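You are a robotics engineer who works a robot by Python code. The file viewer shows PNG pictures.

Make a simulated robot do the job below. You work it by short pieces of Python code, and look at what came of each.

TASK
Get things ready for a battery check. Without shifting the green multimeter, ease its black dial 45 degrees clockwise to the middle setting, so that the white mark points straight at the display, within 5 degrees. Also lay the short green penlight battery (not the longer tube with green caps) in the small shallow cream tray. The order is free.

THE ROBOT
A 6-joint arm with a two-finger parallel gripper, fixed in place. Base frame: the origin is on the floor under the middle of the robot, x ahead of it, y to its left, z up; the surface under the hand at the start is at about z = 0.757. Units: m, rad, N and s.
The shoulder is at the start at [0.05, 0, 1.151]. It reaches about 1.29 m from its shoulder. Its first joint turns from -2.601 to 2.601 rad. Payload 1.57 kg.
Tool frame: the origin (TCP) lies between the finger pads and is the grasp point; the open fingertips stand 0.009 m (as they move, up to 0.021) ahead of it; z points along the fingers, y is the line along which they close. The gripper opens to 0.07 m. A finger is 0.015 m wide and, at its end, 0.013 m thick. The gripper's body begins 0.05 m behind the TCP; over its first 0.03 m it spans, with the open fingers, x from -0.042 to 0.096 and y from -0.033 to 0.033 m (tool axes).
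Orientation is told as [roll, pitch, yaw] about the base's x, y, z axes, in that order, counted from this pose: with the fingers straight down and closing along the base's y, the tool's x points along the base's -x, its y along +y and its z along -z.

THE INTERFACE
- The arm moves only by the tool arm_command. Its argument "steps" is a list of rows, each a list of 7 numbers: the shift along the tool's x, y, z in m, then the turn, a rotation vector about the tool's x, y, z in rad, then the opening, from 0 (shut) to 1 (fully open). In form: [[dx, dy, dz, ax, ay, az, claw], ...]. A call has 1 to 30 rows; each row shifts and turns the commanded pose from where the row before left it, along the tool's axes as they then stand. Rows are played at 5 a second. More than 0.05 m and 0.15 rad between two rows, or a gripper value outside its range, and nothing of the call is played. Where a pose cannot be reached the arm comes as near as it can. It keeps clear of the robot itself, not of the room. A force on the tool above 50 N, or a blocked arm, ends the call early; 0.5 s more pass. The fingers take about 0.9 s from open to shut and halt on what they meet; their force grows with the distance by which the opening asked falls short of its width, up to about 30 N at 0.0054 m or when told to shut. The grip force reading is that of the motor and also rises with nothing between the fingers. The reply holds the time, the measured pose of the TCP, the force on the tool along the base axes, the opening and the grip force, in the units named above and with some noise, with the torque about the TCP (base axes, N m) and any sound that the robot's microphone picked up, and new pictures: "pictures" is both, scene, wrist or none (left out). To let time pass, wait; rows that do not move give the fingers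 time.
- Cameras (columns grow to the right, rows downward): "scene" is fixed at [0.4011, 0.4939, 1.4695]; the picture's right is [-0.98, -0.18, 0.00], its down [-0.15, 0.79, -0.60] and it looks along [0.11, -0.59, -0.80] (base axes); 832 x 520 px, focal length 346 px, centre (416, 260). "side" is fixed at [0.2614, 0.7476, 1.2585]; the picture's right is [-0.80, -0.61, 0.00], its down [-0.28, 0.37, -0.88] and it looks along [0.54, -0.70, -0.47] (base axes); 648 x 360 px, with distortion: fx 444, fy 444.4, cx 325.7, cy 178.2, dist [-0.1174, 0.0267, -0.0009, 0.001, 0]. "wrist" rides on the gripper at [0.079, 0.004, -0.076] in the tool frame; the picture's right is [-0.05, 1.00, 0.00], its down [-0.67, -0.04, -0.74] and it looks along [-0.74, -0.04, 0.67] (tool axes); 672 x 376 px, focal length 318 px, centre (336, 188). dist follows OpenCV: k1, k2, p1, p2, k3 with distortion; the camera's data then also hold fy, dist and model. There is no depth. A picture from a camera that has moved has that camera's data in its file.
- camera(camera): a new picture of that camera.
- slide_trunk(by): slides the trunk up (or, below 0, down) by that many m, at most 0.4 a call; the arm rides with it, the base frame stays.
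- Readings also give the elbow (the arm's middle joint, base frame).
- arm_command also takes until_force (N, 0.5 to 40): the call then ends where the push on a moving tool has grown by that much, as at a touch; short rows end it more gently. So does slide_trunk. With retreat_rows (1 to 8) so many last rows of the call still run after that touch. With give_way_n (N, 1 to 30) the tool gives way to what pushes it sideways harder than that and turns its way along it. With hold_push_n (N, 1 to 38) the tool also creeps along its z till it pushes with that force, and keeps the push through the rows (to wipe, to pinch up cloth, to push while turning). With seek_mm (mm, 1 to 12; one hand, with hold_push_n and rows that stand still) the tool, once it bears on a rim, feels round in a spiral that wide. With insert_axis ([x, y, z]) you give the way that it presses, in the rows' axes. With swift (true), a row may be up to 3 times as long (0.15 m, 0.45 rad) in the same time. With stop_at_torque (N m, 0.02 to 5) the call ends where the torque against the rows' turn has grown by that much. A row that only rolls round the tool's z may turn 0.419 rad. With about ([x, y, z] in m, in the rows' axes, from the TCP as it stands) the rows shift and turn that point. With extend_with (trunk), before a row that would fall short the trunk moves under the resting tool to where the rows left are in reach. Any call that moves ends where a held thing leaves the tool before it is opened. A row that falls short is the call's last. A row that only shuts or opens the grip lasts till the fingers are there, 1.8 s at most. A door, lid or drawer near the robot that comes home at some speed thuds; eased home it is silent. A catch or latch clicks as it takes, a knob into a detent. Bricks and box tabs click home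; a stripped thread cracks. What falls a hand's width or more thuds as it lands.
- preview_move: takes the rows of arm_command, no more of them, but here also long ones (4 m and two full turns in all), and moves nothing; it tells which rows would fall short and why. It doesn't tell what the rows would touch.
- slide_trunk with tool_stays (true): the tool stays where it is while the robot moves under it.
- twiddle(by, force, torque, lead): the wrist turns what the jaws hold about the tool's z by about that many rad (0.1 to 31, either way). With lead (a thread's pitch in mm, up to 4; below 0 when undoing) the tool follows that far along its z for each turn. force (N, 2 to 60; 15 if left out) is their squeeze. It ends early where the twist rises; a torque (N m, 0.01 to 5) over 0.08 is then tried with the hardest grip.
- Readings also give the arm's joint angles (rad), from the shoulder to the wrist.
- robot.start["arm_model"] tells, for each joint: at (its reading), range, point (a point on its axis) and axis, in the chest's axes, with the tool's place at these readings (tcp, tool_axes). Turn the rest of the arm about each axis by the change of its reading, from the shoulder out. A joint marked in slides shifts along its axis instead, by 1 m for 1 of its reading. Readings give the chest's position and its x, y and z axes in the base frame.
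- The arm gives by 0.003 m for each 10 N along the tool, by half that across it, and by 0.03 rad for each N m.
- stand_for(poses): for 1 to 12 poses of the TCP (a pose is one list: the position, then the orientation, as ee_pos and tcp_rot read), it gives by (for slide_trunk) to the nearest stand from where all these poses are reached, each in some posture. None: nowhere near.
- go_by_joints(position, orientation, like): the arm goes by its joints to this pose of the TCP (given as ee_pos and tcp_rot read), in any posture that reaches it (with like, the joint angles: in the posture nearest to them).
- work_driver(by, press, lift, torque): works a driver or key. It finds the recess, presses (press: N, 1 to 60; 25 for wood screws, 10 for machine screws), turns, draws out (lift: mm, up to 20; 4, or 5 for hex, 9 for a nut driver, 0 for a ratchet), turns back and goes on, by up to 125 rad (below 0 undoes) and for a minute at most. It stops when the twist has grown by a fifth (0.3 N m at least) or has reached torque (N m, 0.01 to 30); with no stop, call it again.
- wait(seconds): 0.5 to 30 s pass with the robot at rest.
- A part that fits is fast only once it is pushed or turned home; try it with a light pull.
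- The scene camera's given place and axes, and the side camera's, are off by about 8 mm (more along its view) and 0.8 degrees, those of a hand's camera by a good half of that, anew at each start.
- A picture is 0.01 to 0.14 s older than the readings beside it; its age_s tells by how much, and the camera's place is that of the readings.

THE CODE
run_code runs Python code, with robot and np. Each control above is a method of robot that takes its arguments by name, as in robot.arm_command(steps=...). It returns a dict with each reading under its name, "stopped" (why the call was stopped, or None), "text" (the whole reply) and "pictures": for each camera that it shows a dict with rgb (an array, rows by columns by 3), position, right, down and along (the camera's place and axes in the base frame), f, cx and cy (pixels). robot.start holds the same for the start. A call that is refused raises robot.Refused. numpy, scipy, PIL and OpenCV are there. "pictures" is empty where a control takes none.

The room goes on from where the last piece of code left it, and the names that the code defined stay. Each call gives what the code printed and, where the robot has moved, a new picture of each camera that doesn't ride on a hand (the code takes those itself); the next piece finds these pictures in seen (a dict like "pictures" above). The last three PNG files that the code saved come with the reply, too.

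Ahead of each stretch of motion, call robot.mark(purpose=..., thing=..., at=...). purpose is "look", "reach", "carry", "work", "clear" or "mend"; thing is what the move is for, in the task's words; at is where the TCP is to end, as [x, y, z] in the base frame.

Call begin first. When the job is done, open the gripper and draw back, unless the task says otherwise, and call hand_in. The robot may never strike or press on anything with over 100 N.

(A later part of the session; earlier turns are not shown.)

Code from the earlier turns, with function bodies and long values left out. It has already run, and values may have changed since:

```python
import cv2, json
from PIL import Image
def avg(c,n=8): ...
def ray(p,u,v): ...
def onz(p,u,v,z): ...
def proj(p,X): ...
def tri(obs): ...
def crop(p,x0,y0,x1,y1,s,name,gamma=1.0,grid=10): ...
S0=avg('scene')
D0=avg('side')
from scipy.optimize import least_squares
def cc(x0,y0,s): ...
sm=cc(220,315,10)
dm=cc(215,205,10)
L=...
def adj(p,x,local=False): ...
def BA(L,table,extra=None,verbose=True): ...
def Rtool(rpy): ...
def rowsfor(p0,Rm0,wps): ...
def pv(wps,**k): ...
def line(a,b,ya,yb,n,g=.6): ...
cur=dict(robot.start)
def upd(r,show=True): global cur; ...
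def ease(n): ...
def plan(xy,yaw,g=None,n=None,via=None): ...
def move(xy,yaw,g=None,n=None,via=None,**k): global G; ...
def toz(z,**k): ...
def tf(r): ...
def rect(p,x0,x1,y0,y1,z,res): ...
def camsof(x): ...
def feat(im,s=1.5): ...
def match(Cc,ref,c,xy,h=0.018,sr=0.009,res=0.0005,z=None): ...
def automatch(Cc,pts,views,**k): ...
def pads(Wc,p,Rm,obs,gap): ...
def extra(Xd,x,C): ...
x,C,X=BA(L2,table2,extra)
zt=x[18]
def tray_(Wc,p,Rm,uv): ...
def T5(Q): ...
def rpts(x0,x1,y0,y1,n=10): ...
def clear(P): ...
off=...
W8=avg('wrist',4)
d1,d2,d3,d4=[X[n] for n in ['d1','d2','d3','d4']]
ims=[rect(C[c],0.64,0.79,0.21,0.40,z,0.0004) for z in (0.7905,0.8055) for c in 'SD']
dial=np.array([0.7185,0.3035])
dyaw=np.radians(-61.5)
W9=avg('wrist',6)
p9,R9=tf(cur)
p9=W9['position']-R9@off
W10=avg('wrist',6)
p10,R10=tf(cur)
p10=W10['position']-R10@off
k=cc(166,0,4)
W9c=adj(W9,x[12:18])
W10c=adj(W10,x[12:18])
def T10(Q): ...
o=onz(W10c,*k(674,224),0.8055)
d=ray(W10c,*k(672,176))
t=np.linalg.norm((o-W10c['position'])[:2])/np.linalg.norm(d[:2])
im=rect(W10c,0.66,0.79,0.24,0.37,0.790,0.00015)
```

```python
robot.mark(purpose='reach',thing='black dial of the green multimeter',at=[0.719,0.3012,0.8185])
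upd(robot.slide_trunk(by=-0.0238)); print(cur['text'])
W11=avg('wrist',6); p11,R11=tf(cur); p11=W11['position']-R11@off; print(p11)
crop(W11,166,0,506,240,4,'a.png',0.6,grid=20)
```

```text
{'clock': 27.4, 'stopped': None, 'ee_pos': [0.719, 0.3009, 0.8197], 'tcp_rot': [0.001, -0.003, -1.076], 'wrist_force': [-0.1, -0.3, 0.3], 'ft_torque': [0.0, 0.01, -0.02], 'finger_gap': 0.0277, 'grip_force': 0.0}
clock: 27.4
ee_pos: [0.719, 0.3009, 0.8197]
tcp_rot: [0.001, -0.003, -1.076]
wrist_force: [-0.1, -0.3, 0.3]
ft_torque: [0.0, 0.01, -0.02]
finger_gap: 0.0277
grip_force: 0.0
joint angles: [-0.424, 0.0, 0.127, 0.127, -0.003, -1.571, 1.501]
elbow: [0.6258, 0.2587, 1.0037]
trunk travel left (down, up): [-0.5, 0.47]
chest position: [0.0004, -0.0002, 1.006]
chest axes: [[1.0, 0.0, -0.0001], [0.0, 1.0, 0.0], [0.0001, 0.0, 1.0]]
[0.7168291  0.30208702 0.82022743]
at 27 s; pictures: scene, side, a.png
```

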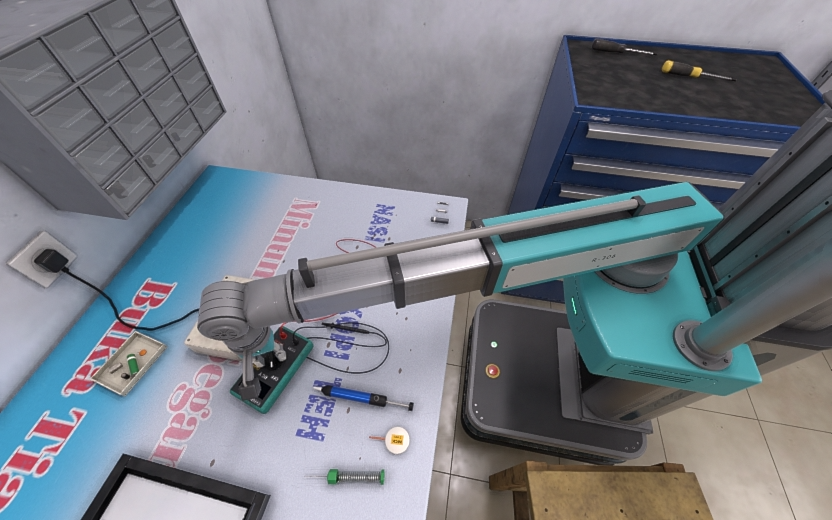

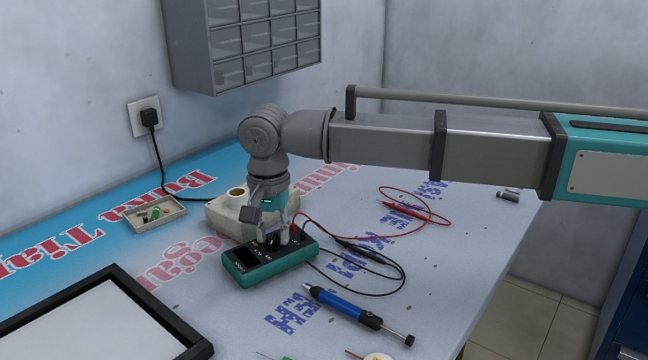

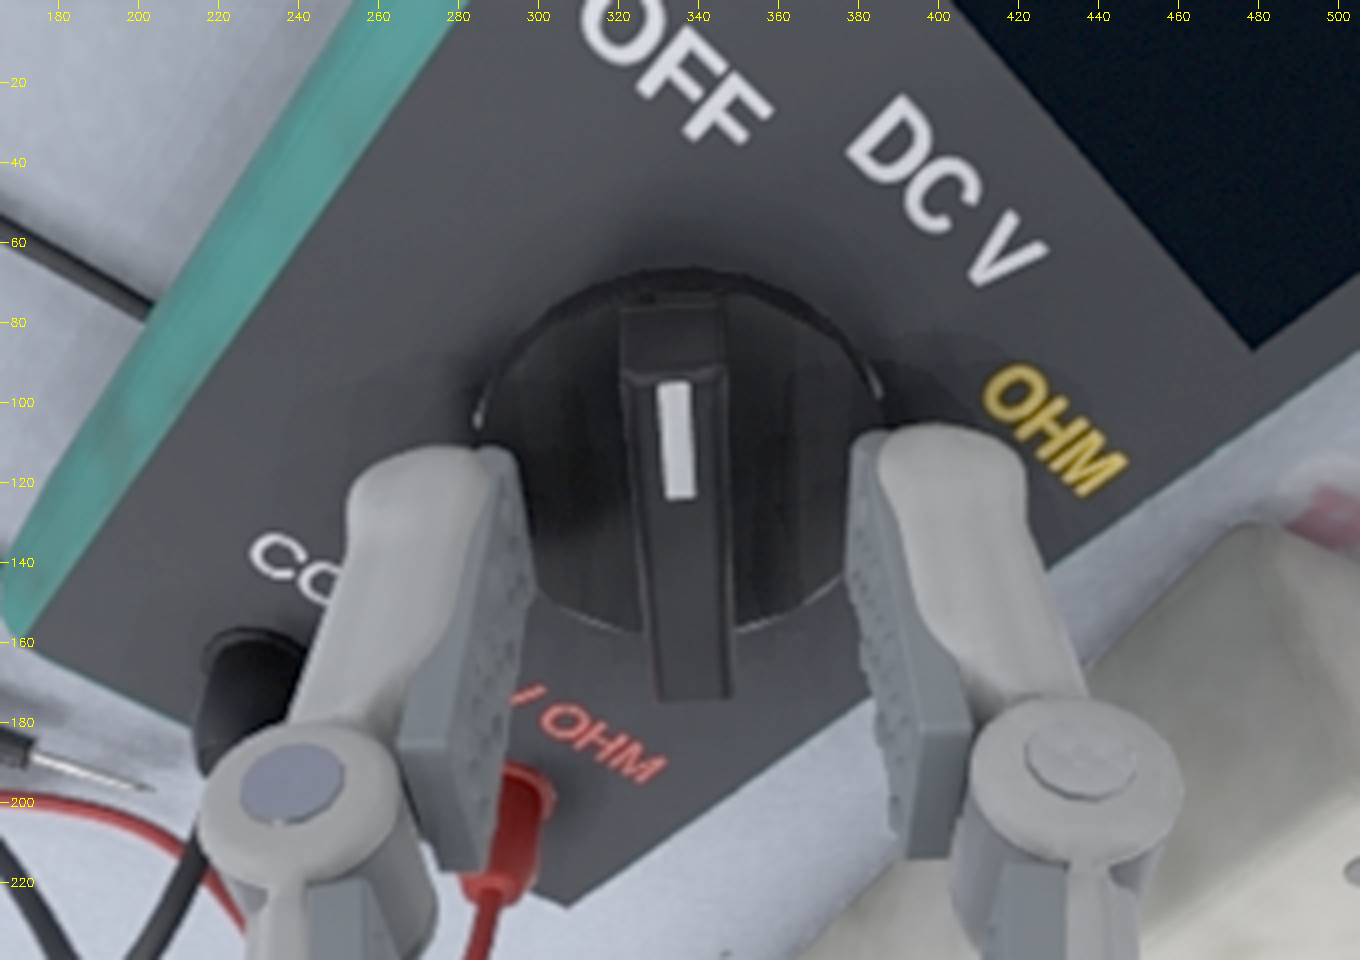

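```python
W11c=adj(W11,x[12:18])
def at(Wc,Wraw,p,Rm):
    q=dict(Wc); q['position']=Wc['position']-(Wraw['position']-Rm@off)+p; return q
pc=np.array([0.7185,0.3018,0.8197])
A11=at(W11c,W11,pc,R11); A10=at(W10c,W10,pc+[0,0,0.0238],R11); A9=at(W9c,W9,pc+[0,0,0.0524],R11)
def TT(Q): return (R11.T@(Q-pc)).round(4)
for nm,a,b,c in [('m0',(669,98),(672,235),(674,382)),('m1',(674,201),(679,346),(681,499)),('bl',(655,398),(657,552),(657,702)),('br',(717,394),(726,546),(733,698)),('fl',(637,92),(629,226),(622,374)),('fr',(710,88),(719,221),(727,369)),('d1',(1114,102),(1185,225),(1253,352)),('c2',(581,640),(578,777),(568,909))]:
    Q,e=tri([(A9,*k(*a)),(A10,*k(*b)),(A11,*k(*c))]); print(nm,Q.round(4),TT(Q),e)
for z in (0.8055,0.8075):
    Q={n:onz(A11,*k(*uv),z) for n,uv in dict(fl=(622,374),fr=(727,369),bl=(657,702),br=(733,698)).items()}
    print(z,TT(sum(Q.values())/4),np.linalg.norm(Q['fl']+Q['fr']-Q['bl']-Q['br'])/2)
for z in (0.794,0.796,0.798):
    Q=np.array([onz(A11,*k(*uv),z)[:2] for uv in [(479,420),(560,606),(625,631),(745,631),(805,605),(880,392),(686,290)]])
    o=least_squares(lambda q:np.linalg.norm(Q-q[:2],axis=1)-q[2],[.718,.303,.02]); print(z,o.x.round(4),TT(np.r_[o.x[:2],z]),np.abs(o.fun).max())
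```

```text
m0 [0.7102 0.3164 0.8068] [ 0.0168 -0.0004  0.0128] [array([0.8, 0.2]), array([ 0.2, -0.5]), array([-1.3,  0.3])]
m1 [0.7152 0.3072 0.8074] [ 0.0064 -0.0004  0.0123] [array([0.9, 0.2]), array([ 0. , -0.5]), array([-1.2,  0.3])]
bl [0.724  0.283  0.8059] [-0.0191 -0.0041  0.0139] [array([0.9, 0.4]), array([ 0.1, -1. ]), array([-1.2,  0.6])]
br [0.7304 0.2869 0.8059] [-0.0188  0.0034  0.0138] [array([0.6, 0.3]), array([ 0. , -0.6]), array([-0.8,  0.4])]
fl [0.7067 0.3152 0.8064] [ 0.0174 -0.004   0.0132] [array([-0.1,  0.1]), array([ 0.5, -0.1]), array([-0.5,  0.1])]
fr [0.7135 0.3189 0.8064] [0.0175 0.0037 0.0132] [array([ 0.5, -0. ]), array([ 0.2, -0. ]), array([-0.9,  0.1])]
d1 [0.7577 0.3325 0.7931] [0.0085 0.049  0.0266] [array([0.2, 0.2]), array([-0.4, -0.4]), array([0.2, 0.3])]
c2 [0.7348 0.2306 0.7945] [-0.0703 -0.0195  0.0254] [array([1. , 0.1]), array([-0.4, -0.3]), array([-0.7,  0.2])]
0.8055 [-0.0011  0.      0.0142] 0.03600871577591467
0.8075 [0.0006 0.0001 0.0122] 0.03515933574927823
0.794 [0.7194 0.2997 0.0195] [-0.0022 -0.0002  0.0257] 0.0001949164264078776
0.796 [0.7188 0.3011 0.0191] [-0.0007 -0.0001  0.0237] 0.00019086754052378974
0.798 [0.7181 0.3024 0.0187] [ 0.0008 -0.      0.0217] 0.0001868187711884517
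at 27 s; pictures: none, as the robot has not moved
```

```python
upd(robot.arm_command(steps=[[0,0,0,0,0,0,0.18],[0,0,0,0,0,0,0.055]])); G=0.055
print(cur['text'])
W12=avg('wrist',4); p12,R12=tf(cur)
ok=np.linalg.norm(cur['wrist_force'])<4 and 0.005<cur['finger_gap']<0.010
if ok:
    robot.mark(purpose='work',thing='black dial of the green multimeter',at=[0.7185,0.3018,0.8197])
    upd(robot.arm_command(steps=[[0,0,0,0,0,a,G] for a in (0.025,0.045,0.05,0.05,0.05,0.04)],stop_at_torque=0.3)); print(cur['text'])
    W13=avg('wrist',4); p13,R13=tf(cur)
    ims=[rect(at(adj(W,x[12:18]),W,pc,Rm),0.65,0.80,0.22,0.37,0.792,0.00025) for W,Rm in [(W11,R11),(W13,R13)]]
    Image.fromarray((255*(np.hstack(ims)/255.)**0.6).astype(np.uint8)).save('b.png')
    crop(W13,166,0,506,240,4,'a.png',0.6,grid=20)
```

```text
{'clock': 28.4, 'stopped': None, 'ee_pos': [0.719, 0.301, 0.8197], 'tcp_rot': [0.001, -0.003, -1.076], 'wrist_force': [0.0, 0.4, 0.0], 'ft_torque': [0.01, -0.01, -0.02], 'finger_gap': 0.008, 'grip_force': 23.7}
clock: 28.4
ee_pos: [0.719, 0.301, 0.8197]
tcp_rot: [0.001, -0.003, -1.076]
wrist_force: [0.0, 0.4, 0.0]
mean force: [-0.03, -0.2, 0.24]
ft_torque: [0.01, -0.01, -0.02]
finger_gap: 0.008
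grip_force: 23.7
joint angles: [-0.424, 0.0, 0.127, 0.127, -0.003, -1.571, 1.501]
elbow: [0.6235, 0.2597, 1.0063]
joints allow a turn about the tool's z of: [1.396, -4.363]
trunk travel left (down, up): [-0.5, 0.47]
chest position: [0.0004, -0.0002, 1.0061]
chest axes: [[1.0, 0.0, -0.0001], [0.0, 1.0, 0.0], [0.0001, 0.0, 1.0]]
{'clock': 29.9, 'stopped': None, 'ee_pos': [0.7201, 0.2995, 0.8193], 'tcp_rot': [0.0, -0.004, -1.334], 'wrist_force': [-0.3, -1.1, -0.3], 'ft_torque': [0.03, -0.04, -0.01], 'finger_gap': 0.008, 'grip_force': 23.9}
clock: 29.9
ee_pos: [0.7201, 0.2995, 0.8193]
tcp_rot: [0.0, -0.004, -1.334]
wrist_force: [-0.3, -1.1, -0.3]
ft_torque: [0.03, -0.04, -0.01]
finger_gap: 0.008
grip_force: 23.9
joint angles: [-0.424, 0.0, 0.127, 0.127, -0.003, -1.571, 1.758]
elbow: [0.6262, 0.2599, 1.0056]
joints allow a turn about the tool's z of: [1.222, -4.712]
trunk travel left (down, up): [-0.5, 0.47]
chest position: [0.0004, -0.0002, 1.0061]
chest axes: [[1.0, 0.0, -0.0001], [0.0, 1.0, 0.0], [0.0001, 0.0, 1.0]]
at 30 s; pictures: scene, side, b.png, a.png
```

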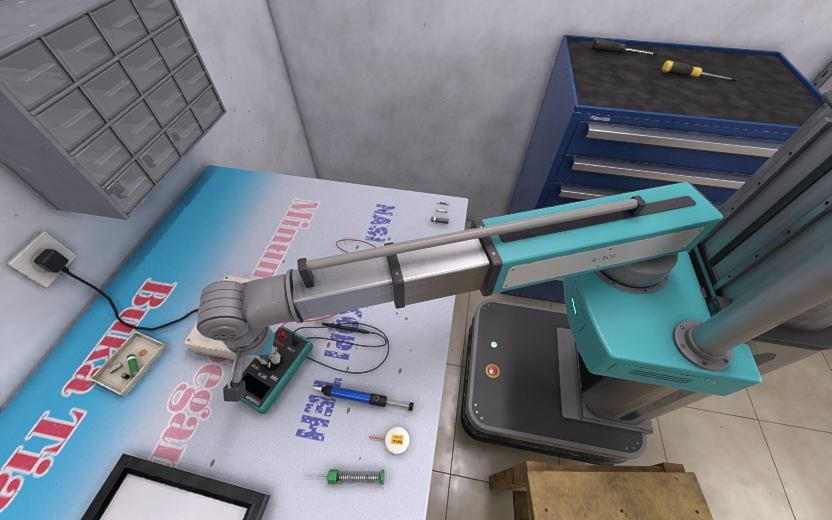

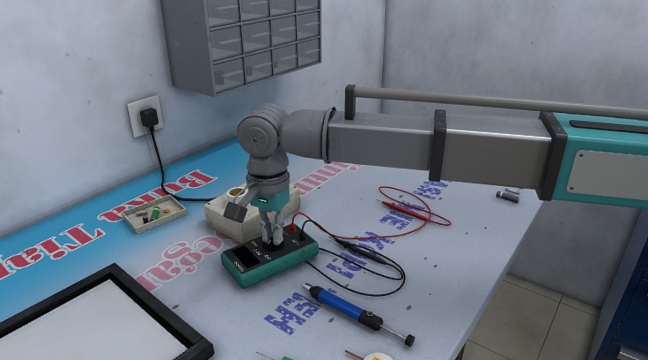

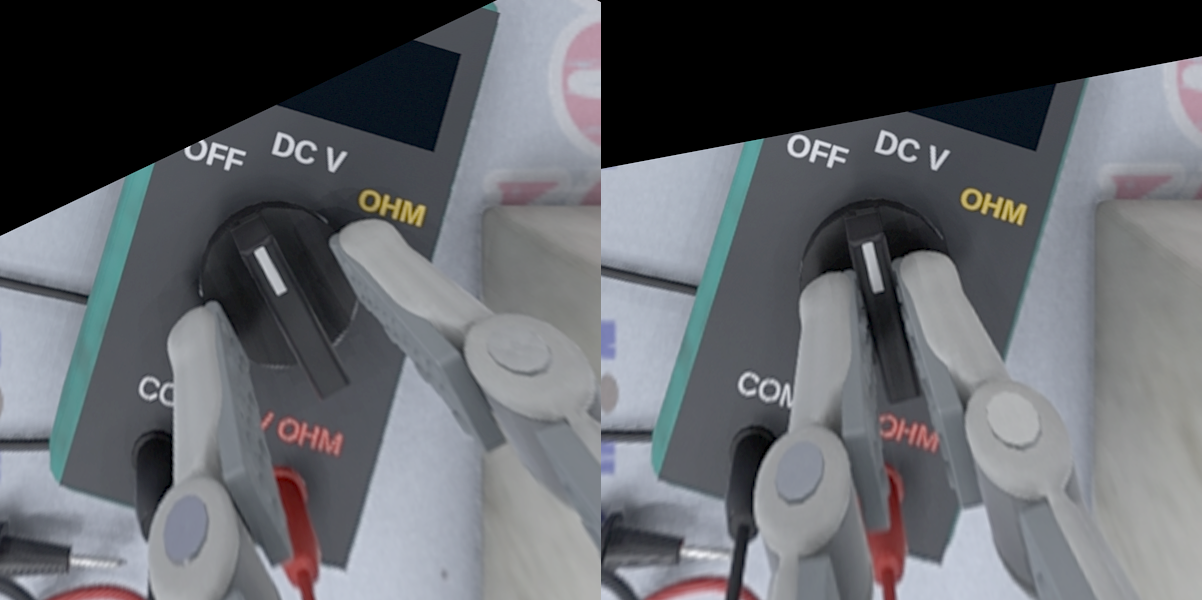

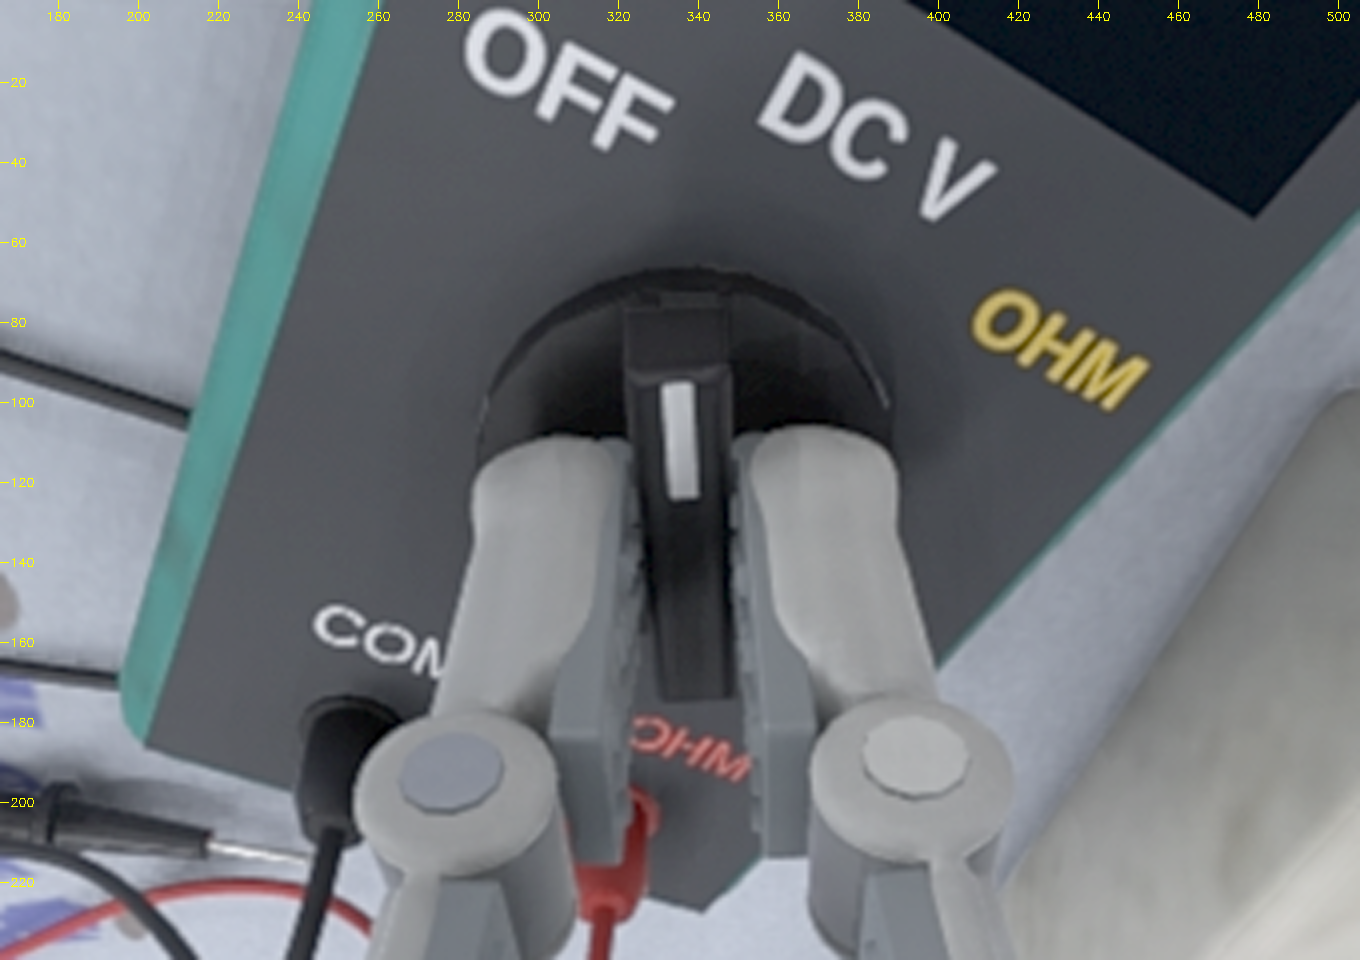

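```python
def shift(pa,pb,box):
    x0,y0,x1,y1=box
    a=cv2.GaussianBlur(np.log(pa['rgb'].astype(np.float32).mean(2)+10),(0,0),0.7); b=cv2.GaussianBlur(np.log(pb['rgb'].astype(np.float32).mean(2)+10),(0,0),0.7)
    Wm=np.float32([[1,0,x0],[0,1,y0]])
    c,Wm=cv2.findTransformECC(a[y0:y1,x0:x1].copy(),b,Wm,cv2.MOTION_TRANSLATION,(3,100,1e-6),None,1)
    return np.round([Wm[0,2]-x0,Wm[1,2]-y0,c],2)
def metercheck():
    S=avg('scene');D=avg('side')
    print('S front',shift(S0,S,(252,392,275,416)),'S back',shift(S0,S,(298,334,316,360)),'S ref',shift(S0,S,(305,378,335,400)))
    print('D front',shift(D0,D,(218,250,255,292)),'D back',shift(D0,D,(305,235,325,262)),'D ref',shift(D0,D,(298,278,325,300)))
    return S,D
S1,D1=metercheck()
A13=at(adj(W13,x[12:18]),W13,pc,R13)
def ang(A,a,b,z):
    d=onz(A,*k(*b),z)-onz(A,*k(*a),z); return np.degrees(np.arctan2(d[1],d[0]))
print('mark',ang(A13,(684,499),(677,382),.8065),'bar',ang(A13,(698,701),(678,371),.8065),'left edge',ang(A13,(147,746),(376,0),.792),'right edge',ang(A13,(938,665),(1358,210),.792),'disp',ang(A13,(1254,219),(940,0),.792)-90)
print('before: mark',ang(A11,(681,499),(674,382),.8065),'bar',ang(A11,(695,700),(674.5,371),.8065),'left edge',ang(A11,(18,640),(468,0),.792),'right',ang(A11,(1052,566),(1358,350),.792),'disp',ang(A11,(1253,352),(952,0),.792)-90)
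```

```text
S front [-0.71  0.06  1.  ] S back [-0.23  0.17  0.99] S ref [ 0.   -0.14  1.  ]
D front [-0.63 -0.33  1.  ] D back [-0.3   0.09  0.99] D ref [ 0.01 -0.04  1.  ]
mark 103.48268735176346 bar 103.57795375145047 left edge 73.1592110682888 right edge 73.82085257234546 disp 70.67405244337661
before: mark 118.1691046555316 bar 118.33364301603804 left edge 73.3429810960683 right 74.44811134840276 disp 73.22624168233736
at 30 s; pictures: none, as the robot has not moved
```

```python
A12=at(adj(W12,x[12:18]),W12,pc,R12)
V={'11':A11,'12':A12,'13':A13,'10':A10,'S':C['S']}
ims=[rect(V[c],0.55,0.95,0.10,0.45,zt,0.0008) for c in ['11','13','S']]
Image.fromarray(np.hstack(ims)).save('a.png')
def rsh(a,b,xy,z,h=0.012,res=0.0002):
    A_=rect(V[a],xy[0]-h,xy[0]+h,xy[1]-h,xy[1]+h,z,res); sr=0.004
    B_=rect(V[b],xy[0]-h-sr,xy[0]+h+sr,xy[1]-h-sr,xy[1]+h+sr,z,res)
    m=cv2.matchTemplate(feat(B_,2),feat(A_,2),cv2.TM_CCOEFF_NORMED); _,s,_,(i,j)=cv2.minMaxLoc(m)
    return np.round([(i*res-sr)*1000,-(j*res-sr)*1000,s],2)
for nm,xy,z,h in [('DCV',(0.727,0.331),.792,.007),('OHM',(0.748,0.318),.792,.008),('corner',(0.667,0.251),.792,.008),('pink',(0.82,0.35),zt,.012),('pink2',(0.81,0.30),zt,.012),('blue',(0.62,0.22),zt,.015),('blue2',(0.62,0.16),zt,.015),('screw',(0.805,0.297),.8077,.008)]:
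    print(nm,rsh('11','12',xy,z,h),rsh('12','13',xy,z,h))
```

```text
DCV [0.2  0.2  0.99] [0.2  0.4  0.99]
OHM [0.2  0.2  0.49] [0.   0.2  0.99]
corner [0.2 0.2 1. ] [-0.8   1.6   0.97]
pink [-0.2 -0.   1. ] [-1.4   3.    0.09]
pink2 [-0.2 -0.   1. ] [-1.8  -0.    0.97]
blue [ 0. -0.  1.] [-1.2  0.8  1. ]
blue2 [-0.2 -0.   1. ] [-2.2   0.8   0.98]
screw [-0.2 -0.   1. ] [-1.6   0.2   0.99]
at 30 s; pictures: a.png
```

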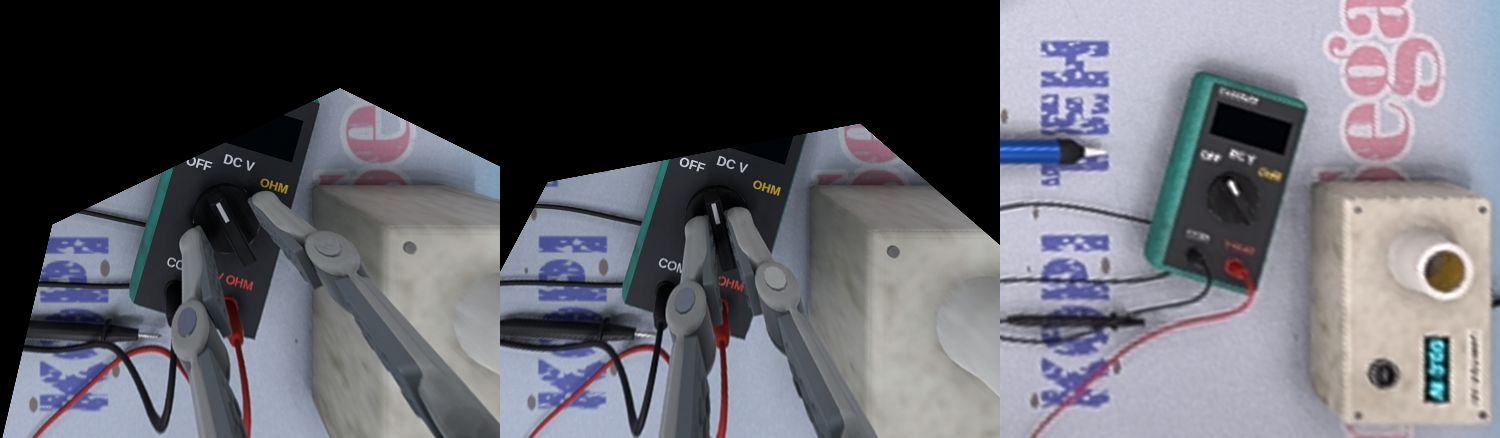

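```python
def meterpose(S,D):
    obs=[]
    for c,pa,pb,box,z in [('S',S0,S,(252,392,275,416),.785),('S',S0,S,(298,334,316,360),.785),('D',D0,D,(218,250,255,292),.78),('D',D0,D,(305,235,325,262),.78)]:
        s=shift(pa,pb,box); uv=np.array([(box[0]+box[2])/2,(box[1]+box[3])/2])
        a=onz(C[c],*uv,z); b=onz(C[c],*(uv+s[:2]),z); obs.append((a[:2]-pc[:2],(b-a)[:2]))
    A_=np.vstack([[[1,0,-r[1]],[0,1,r[0]]] for r,d in obs]); b_=np.hstack([d for r,d in obs])
    s=np.linalg.lstsq(A_,b_,rcond=None)[0]; print('meter shift mm',(s[:2]*1000).round(2),'turn deg',round(np.degrees(s[2]),2)); return s
s1=meterpose(S1,D1)
def turn(angs,dxy):
    y0=cur['tcp_rot'][2]; rows=[]; tot=sum(angs)
    for a in angs:
        d=Rtool([0,0,y0]).T@np.r_[np.array(dxy)*a/tot,0]; rows.append([float(d[0]),float(d[1]),0,0,0,float(a),G]); y0-=a
    return upd(robot.arm_command(steps=rows,stop_at_torque=0.3))
r=turn((0.035,0.05,0.05,0.05,0.05,0.04),-0.8*s1[:2]); print(r['text'])
S2=avg('scene');D2=avg('side'); s2=meterpose(S2,D2)
W14=avg('wrist',4); p14,R14=tf(cur)
crop(W14,166,0,506,240,4,'a.png',0.6,grid=20)
```

```text
meter shift mm [0.68 0.12] turn deg -0.47
{'clock': 31.5, 'stopped': None, 'ee_pos': [0.7171, 0.3023, 0.8192], 'tcp_rot': [0.003, -0.002, -1.608], 'wrist_force': [-0.3, 0.9, 0.4], 'ft_torque': [-0.11, 0.04, 0.07], 'finger_gap': 0.008, 'grip_force': 24.0}
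clock: 31.5
ee_pos: [0.7171, 0.3023, 0.8192]
tcp_rot: [0.003, -0.002, -1.608]
wrist_force: [-0.3, 0.9, 0.4]
ft_torque: [-0.11, 0.04, 0.07]
finger_gap: 0.008
grip_force: 24.0
joint angles: [-0.426, 0.0, 0.126, 0.126, -0.003, -1.571, 2.035]
elbow: [0.6259, 0.2619, 1.0066]
joints allow a turn about the tool's z of: [0.873, -4.887]
trunk travel left (down, up): [-0.5, 0.47]
chest position: [0.0004, -0.0001, 1.0061]
chest axes: [[1.0, 0.0, -0.0001], [0.0, 1.0, -0.0001], [0.0001, 0.0001, 1.0]]
meter shift mm [-1.27  2.49] turn deg 1.67
at 31 s; pictures: scene, side, a.png
```

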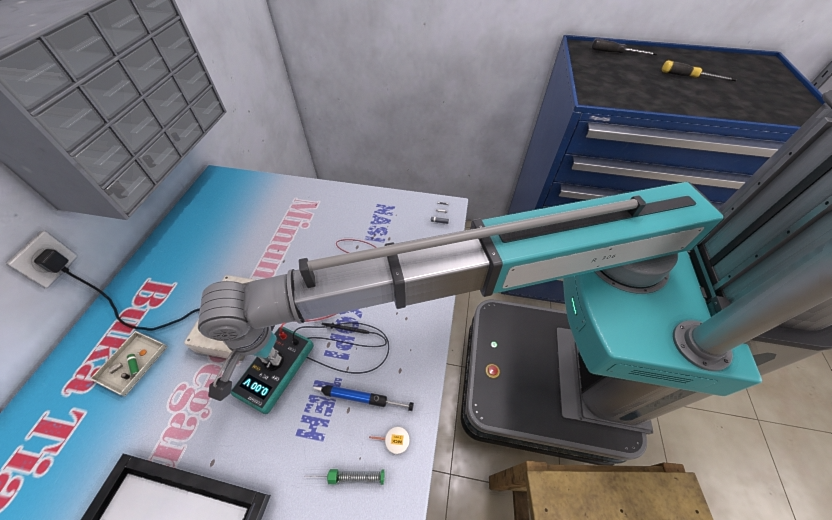

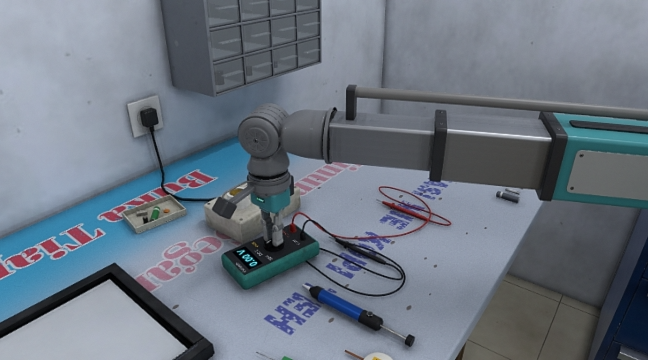

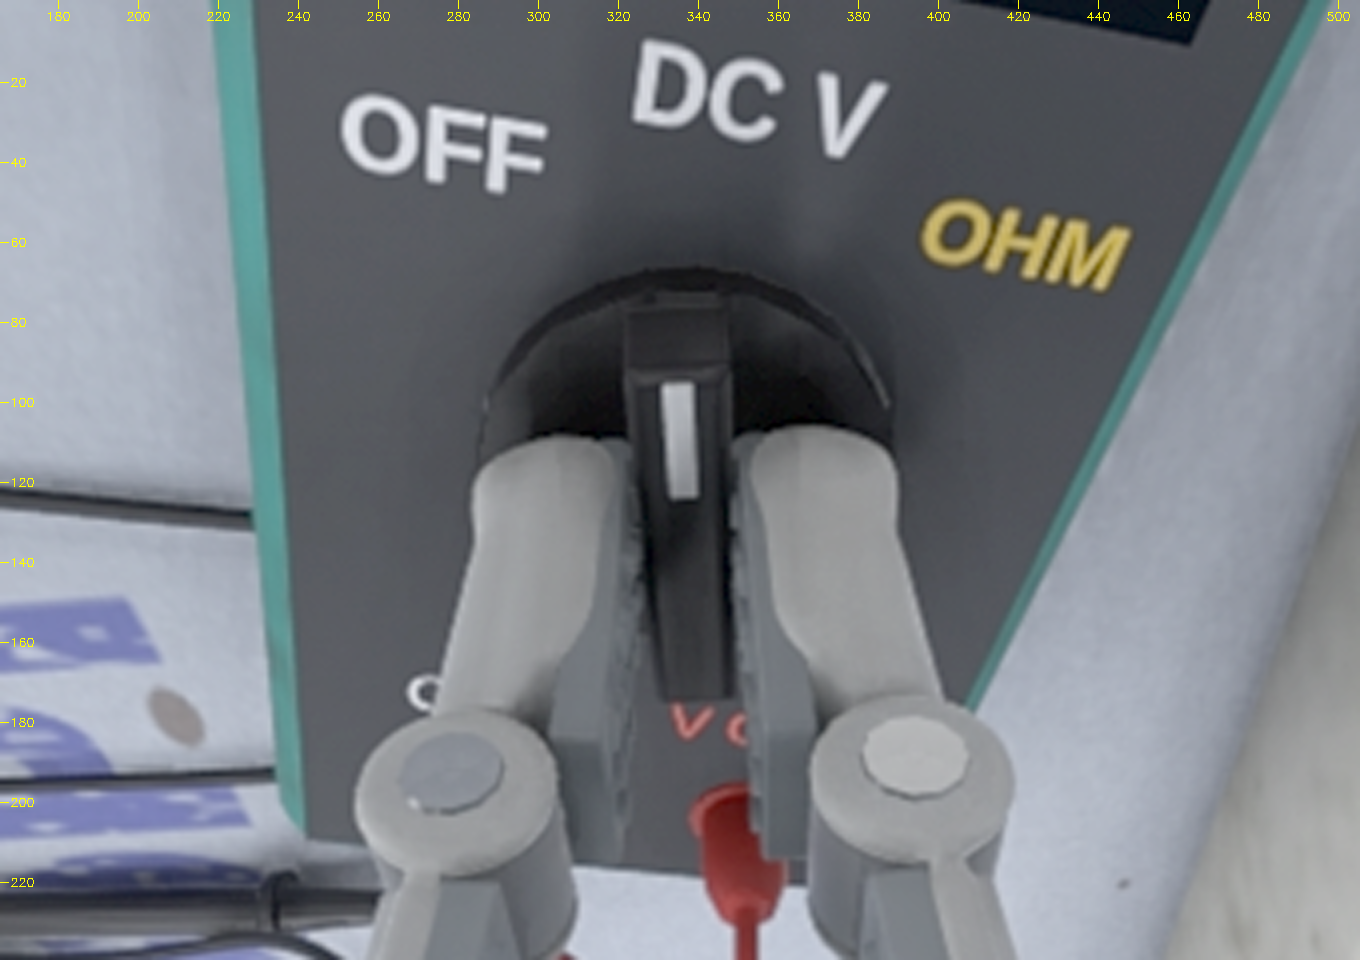

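```python
def meterpose(S,D):
    obs=[]
    for c,pa,pb,box,z in [('S',S0,S,(254,402,275,417),.785),('S',S0,S,(300,336,317,356),.785),('D',D0,D,(228,270,258,294),.772),('D',D0,D,(306,236,325,262),.78)]:
        s=shift(pa,pb,box); uv=np.array([(box[0]+box[2])/2,(box[1]+box[3])/2])
        a=onz(C[c],*uv,z); b=onz(C[c],*(uv+s[:2]),z); obs.append((a[:2]-pc[:2],(b-a)[:2])); print(c,s,((b-a)[:2]*1000).round(1))
    A_=np.vstack([[[1,0,-r[1]],[0,1,r[0]]] for r,d in obs]); b_=np.hstack([d for r,d in obs])
    s=np.linalg.lstsq(A_,b_,rcond=None)[0]; print('meter shift mm',(s[:2]*1000).round(2),'turn deg',round(np.degrees(s[2]),2)); return s
meterpose(S1,D1); s2=meterpose(S2,D2)
A14=at(adj(W14,x[12:18]),W14,pc,R14); V['14']=A14
def rsh(a,b,xy,z,h=0.012,res=0.0002,sr=0.007):
    A_=rect(V[a],xy[0]-h,xy[0]+h,xy[1]-h,xy[1]+h,z,res)
    B_=rect(V[b],xy[0]-h-sr,xy[0]+h+sr,xy[1]-h-sr,xy[1]+h+sr,z,res)
    m=cv2.matchTemplate(feat(B_,2),feat(A_,2),cv2.TM_CCOEFF_NORMED); _,s,_,(i,j)=cv2.minMaxLoc(m)
    return np.round([(i*res-sr)*1000,-(j*res-sr)*1000,s],2)
for nm,xy,z,h in [('DCV',(0.727,0.331),.792,.007),('OHM',(0.748,0.318),.792,.008),('corner',(0.667,0.251),.792,.008),('pink2',(0.81,0.30),zt,.012),('blue',(0.62,0.22),zt,.015),('blue2',(0.62,0.16),zt,.015),('screw',(0.805,0.297),.8077,.008)]:
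    print(nm,rsh('13','14',xy,z,h))
print('mark',ang(A14,(684,499),(677,382),.8065),'bar',ang(A14,(698,701),(678,371),.8065),'left edge',ang(A14,(307,838),(253,0),.792),'right edge',ang(A14,(968,700),(1305,0),.792))
print(p13,W13['position']-R13@off,W14['position']-R14@off)
```

```text
S [-0.57 -0.21  0.98] [ 1.2 -0.2]
S [-0.31  0.2   0.99] [0.5 0.5]
D [-0.4  -0.25  0.98] [ 1. -0.]
D [-0.3   0.09  0.99] [0.3 0.5]
meter shift mm [0.59 0.01] turn deg -0.35
S [1.68 0.17 0.97] [-3.2 -0.3]
S [0.13 0.02 0.99] [-0.3 -0. ]
D [1.28 0.72 0.98] [-2.9 -0.1]
D [0.15 0.05 0.99] [-0.3 -0. ]
meter shift mm [-1.28  0.55] turn deg 1.08
DCV [-1.2  -0.    0.98]
OHM [-0.6   0.8   0.98]
corner [-0.6  -0.8   0.61]
pink2 [1.4  0.2  0.99]
blue [ 2.  -1.4  1. ]
blue2 [ 0.4  -2.4   0.95]
screw [1.8 0.2 1. ]
mark 87.89309468358596 bar 87.9883686631448 left edge 74.72260615836505 right edge 75.74090378462775
[0.7201 0.2995 0.8193] [0.7190188  0.30037833 0.82031151] [0.71743538 0.30212464 0.81913935]
at 31 s; pictures: none, as the robot has not moved
```

```python
r=turn((0.03,0.045,0.05,0.045,0.04,0.027),(0.0007,-0.0001)); print(r['text'])
S3=avg('scene');D3=avg('side'); s3=meterpose(S3,D3)
W15=avg('wrist',4); p15,R15=tf(cur)
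crop(W15,166,0,506,240,4,'a.png',0.6,grid=20)
```

```text
{'clock': 32.9, 'stopped': None, 'ee_pos': [0.7184, 0.301, 0.8193], 'tcp_rot': [0.001, -0.006, -1.847], 'wrist_force': [-0.4, 0.7, 0.7], 'ft_torque': [-0.03, -0.02, 0.01], 'finger_gap': 0.008, 'grip_force': 24.1}
clock: 32.9
ee_pos: [0.7184, 0.301, 0.8193]
tcp_rot: [0.001, -0.006, -1.847]
wrist_force: [-0.4, 0.7, 0.7]
ft_torque: [-0.03, -0.02, 0.01]
finger_gap: 0.008
grip_force: 24.1
joint angles: [-0.426, 0.0, 0.127, 0.127, -0.005, -1.573, 2.272]
elbow: [0.6267, 0.2598, 1.0047]
joints allow a turn about the tool's z of: [0.698, -5.236]
trunk travel left (down, up): [-0.5, 0.47]
chest position: [0.0004, -0.0001, 1.0061]
chest axes: [[1.0, 0.0, 0.0], [0.0, 1.0, -0.0001], [0.0, 0.0001, 1.0]]
heard: click
S [0.86 0.03 0.98] [-1.6 -0.2]
S [-0.01  0.05  1.  ] [-0.   0.1]
D [0.7  0.3  0.99] [-1.4 -0.2]
D [-0.02 -0.03  0.99] [ 0.1 -0. ]
meter shift mm [-0.53  0.26] turn deg 0.58
at 33 s; pictures: scene, side, a.png
```

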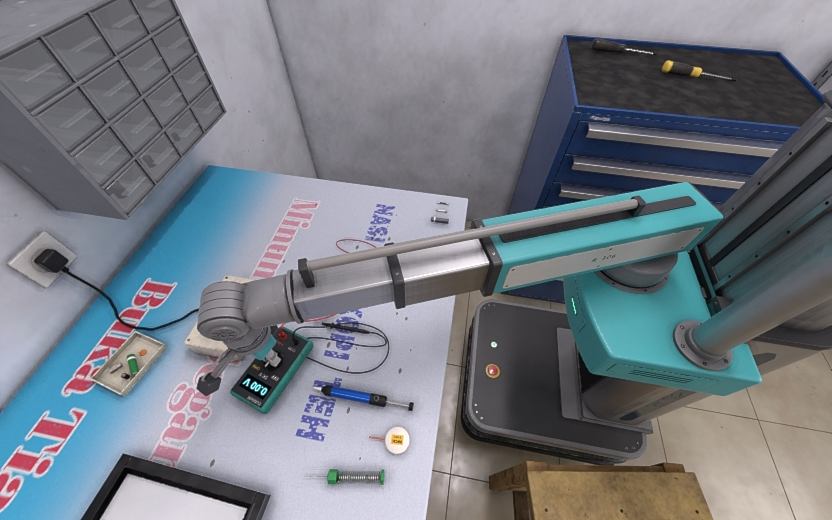

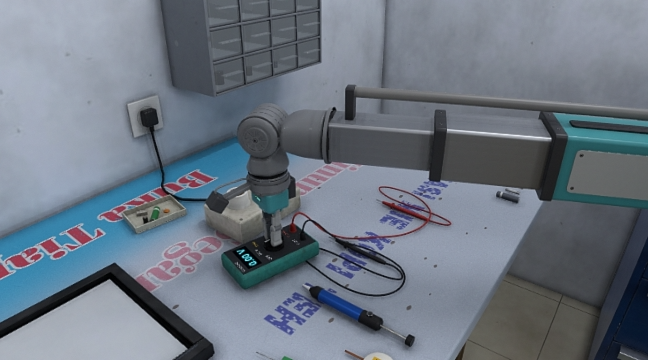

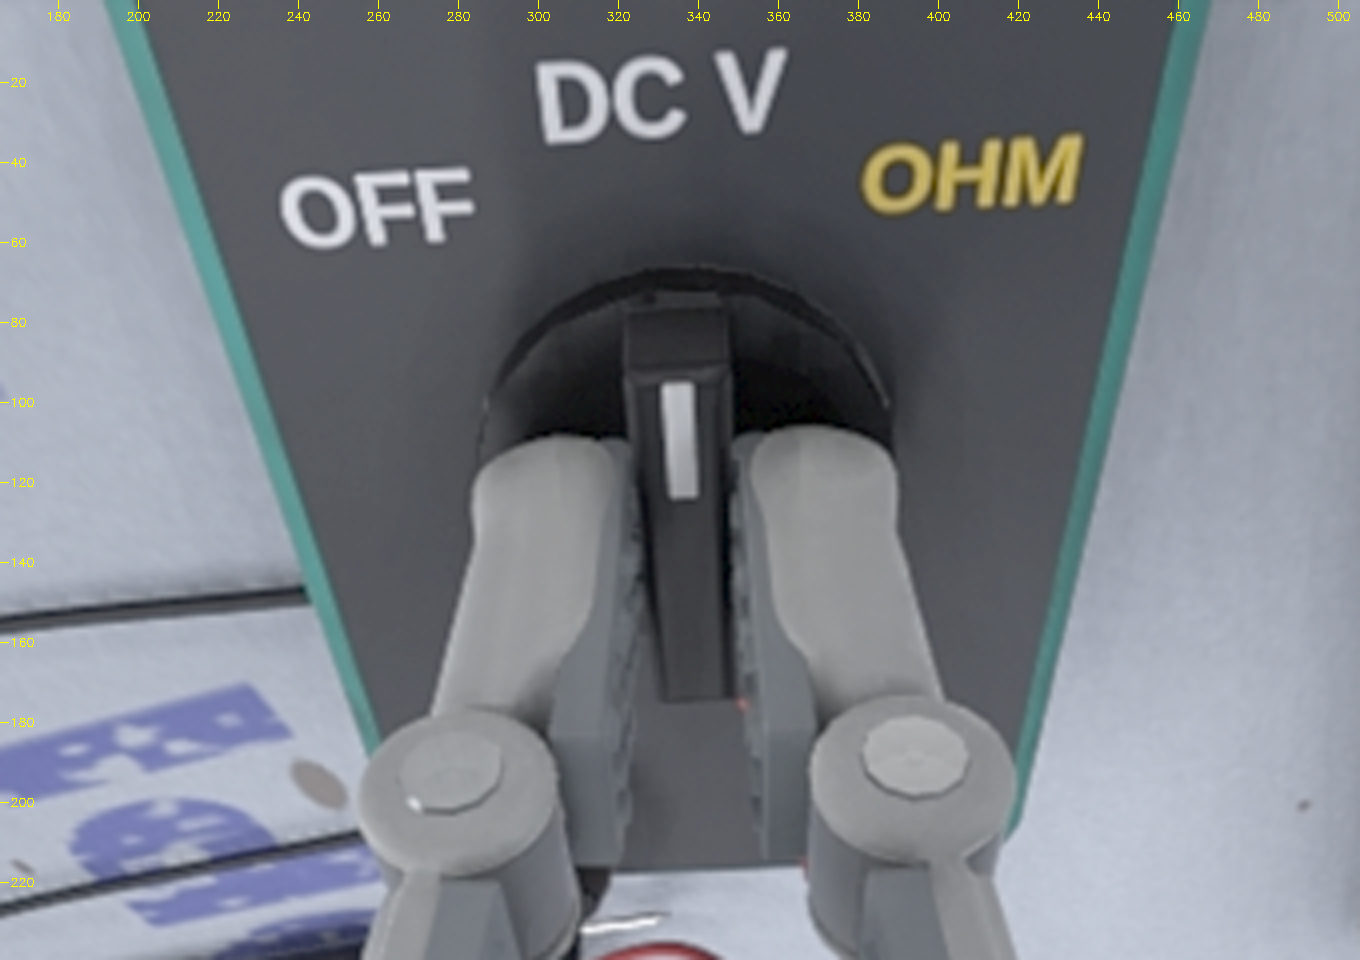

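```python
A15=at(adj(W15,x[12:18]),W15,pc,R15)
m=ang(A15,(698,701),(678,371),.8065); l=ang(A15,(378,735),(139,0),.792); rr=ang(A15,(1010,750),(1179,0),.792); print(m,l,rr,m-(l+rr)/2)
if abs(m-(l+rr)/2)<2.5:
    robot.mark(purpose='clear',thing='black dial of the green multimeter',at=[0.7185,0.3015,0.94])
    upd(robot.arm_command(steps=[[0,0,0,0,0,0,0.45]])); G=0.45
    upd(robot.slide_trunk(by=0.12))
    S4=avg('scene');D4=avg('side'); s4=meterpose(S4,D4)
    W16=avg('wrist',4)
    crop(S4,85,265,335,425,5,'a.png',0.7,grid=20)
    ims=[rect(adj(p,xx),0.64,0.79,0.21,0.40,0.8055,0.0004) for p,xx in [(S0,x[:6]),(S4,x[:6]),(D4,x[6:12])]]
    Image.fromarray((255*(np.hstack(ims)/255.)**0.6).astype(np.uint8)).save('b.png')
    crop(W16,0,0,672,376,2,'w.png',0.8,grid=50)
```

```text
74.19696237252037 73.40125789481394 73.88014185338069 0.5562624984230524
{'clock': 33.6, 'stopped': None, 'ee_pos': [0.7185, 0.3012, 0.8193], 'tcp_rot': [0.0, -0.001, -1.849], 'wrist_force': [0.3, 0.0, -0.1], 'ft_torque': [-0.02, -0.05, 0.0], 'finger_gap': 0.0317, 'grip_force': 0.0}
{'clock': 35.5, 'stopped': None, 'ee_pos': [0.7194, 0.3028, 0.9385], 'tcp_rot': [0.0, -0.001, -1.849], 'wrist_force': [-0.2, -0.2, 0.5], 'ft_torque': [0.0, 0.04, 0.02], 'finger_gap': 0.0317, 'grip_force': 0.1}
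S [0.86 0.25 0.99] [-1.8  0.1]
S [0.11 0.12 1.  ] [-0.3  0.2]
D [0.5  0.48 0.99] [-1.5  0.3]
D [0.04 0.12 1.  ] [-0.3  0.2]
meter shift mm [-0.77  0.53] turn deg 0.53
at 36 s; pictures: scene, side, a.png, b.png, w.png
```

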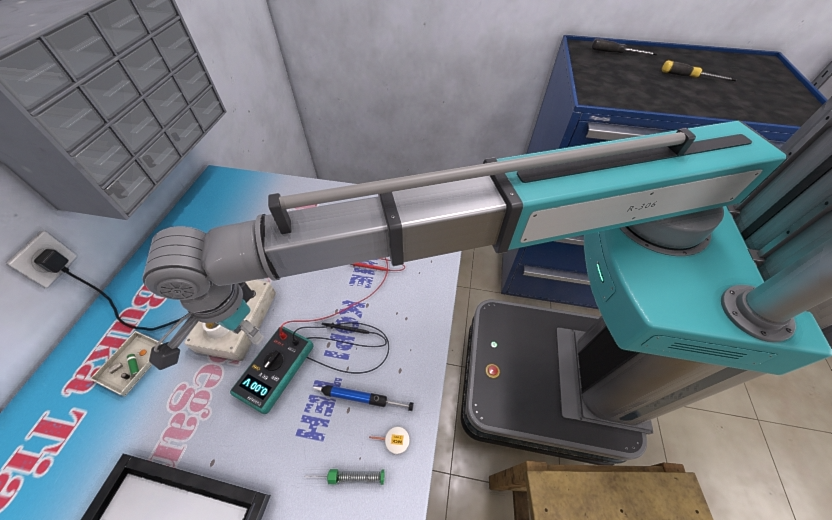

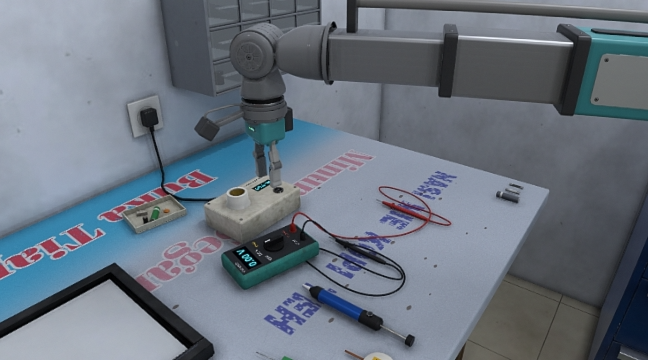

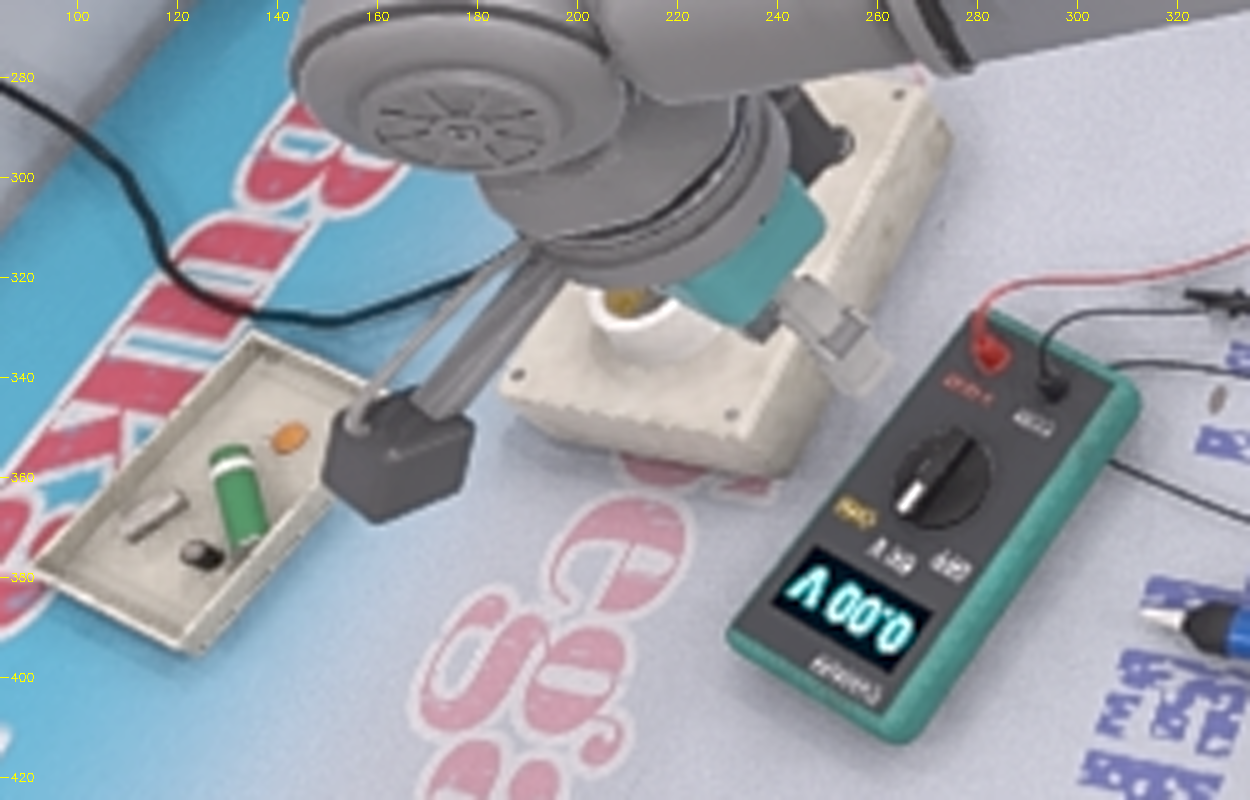

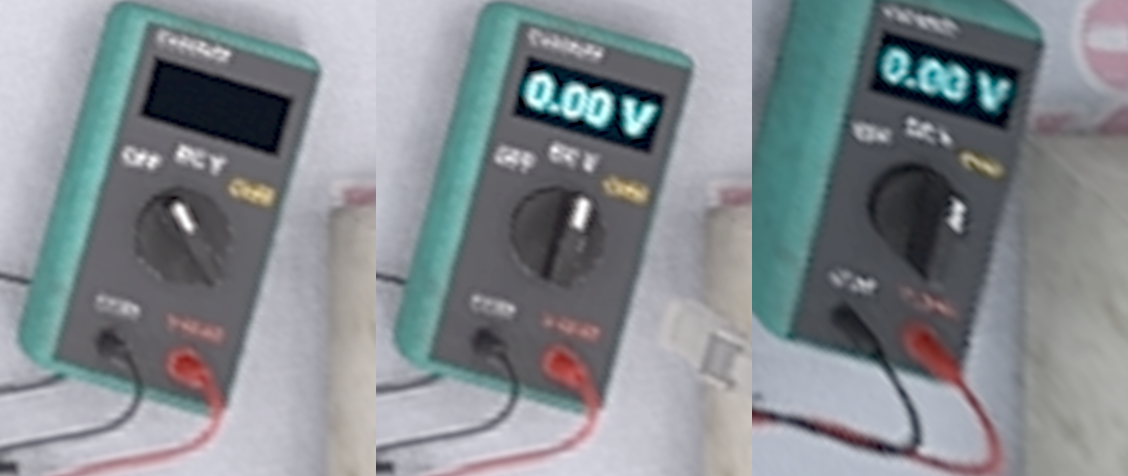

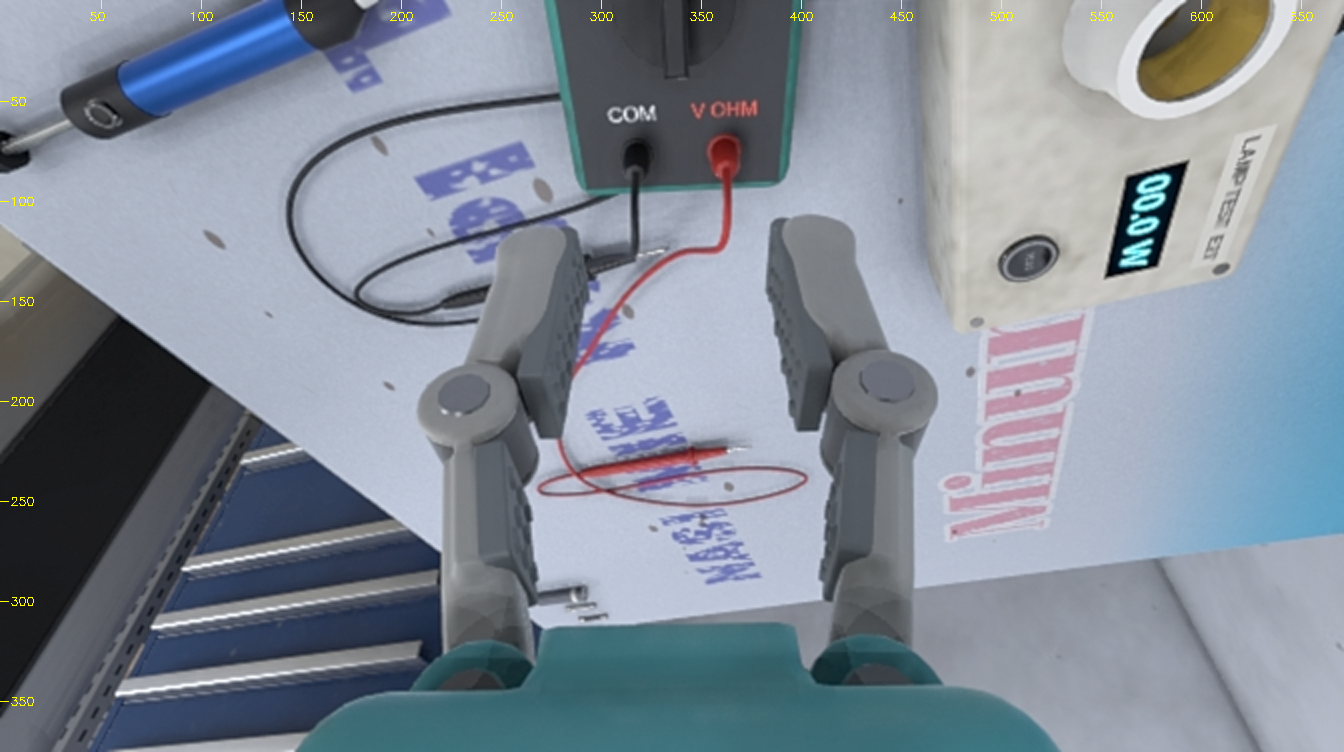

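```python
W16c=adj(W16,x[12:18])
im=rect(W16c,0.66,0.77,0.22,0.33,0.8,0.0002)
def edge(img,u0,u1,rows,sign):
    g=cv2.GaussianBlur(img.astype(np.float32),(0,0),0.7); out=[]
    for v in rows:
        d=sign*np.gradient(g[v,u0:u1]); i=int(np.clip(d.argmax(),1,len(d)-2)); out.append((u0+i+0.5+0.5*(d[i-1]-d[i+1])/(d[i-1]-2*d[i]+d[i+1]),v+0.5))
    return out
def lang(pts,z):
    Q=np.array([onz(W16c,*p,z)[:2] for p in pts]); d=np.linalg.svd(Q-Q.mean(0))[2][0]; return np.degrees(np.arctan2(d[1],d[0]))%180
gr=W16['rgb'][...,1]
print('meter edges',lang(edge(gr,272,298,range(2,80),-1),.79),lang(edge(gr,388,408,range(2,80),1),.79))
print('bar edges',lang(edge(gr,326,336,range(2,34),1),.8065),lang(edge(gr,340,349,range(2,34),-1),.8065))
g=rect(adj(S4,x[:6]),0.70,0.74,0.285,0.335,0.8055,0.0002).astype(float).mean(2); yy,xx=np.nonzero(g[55:170]>150)
Q=np.c_[xx,-yy]; d=np.linalg.svd(Q-Q.mean(0))[2][0]; print('mark in scene',np.degrees(np.arctan2(d[1],d[0]))%180)
crop(W16,260,0,420,110,7,'a.png',0.55,grid=20)
```

```text
meter edges 72.41284351137563 79.46742485332597
bar edges 74.64469913042562 75.35953565816119
mark in scene 74.9875863850854
at 36 s; pictures: a.png
```

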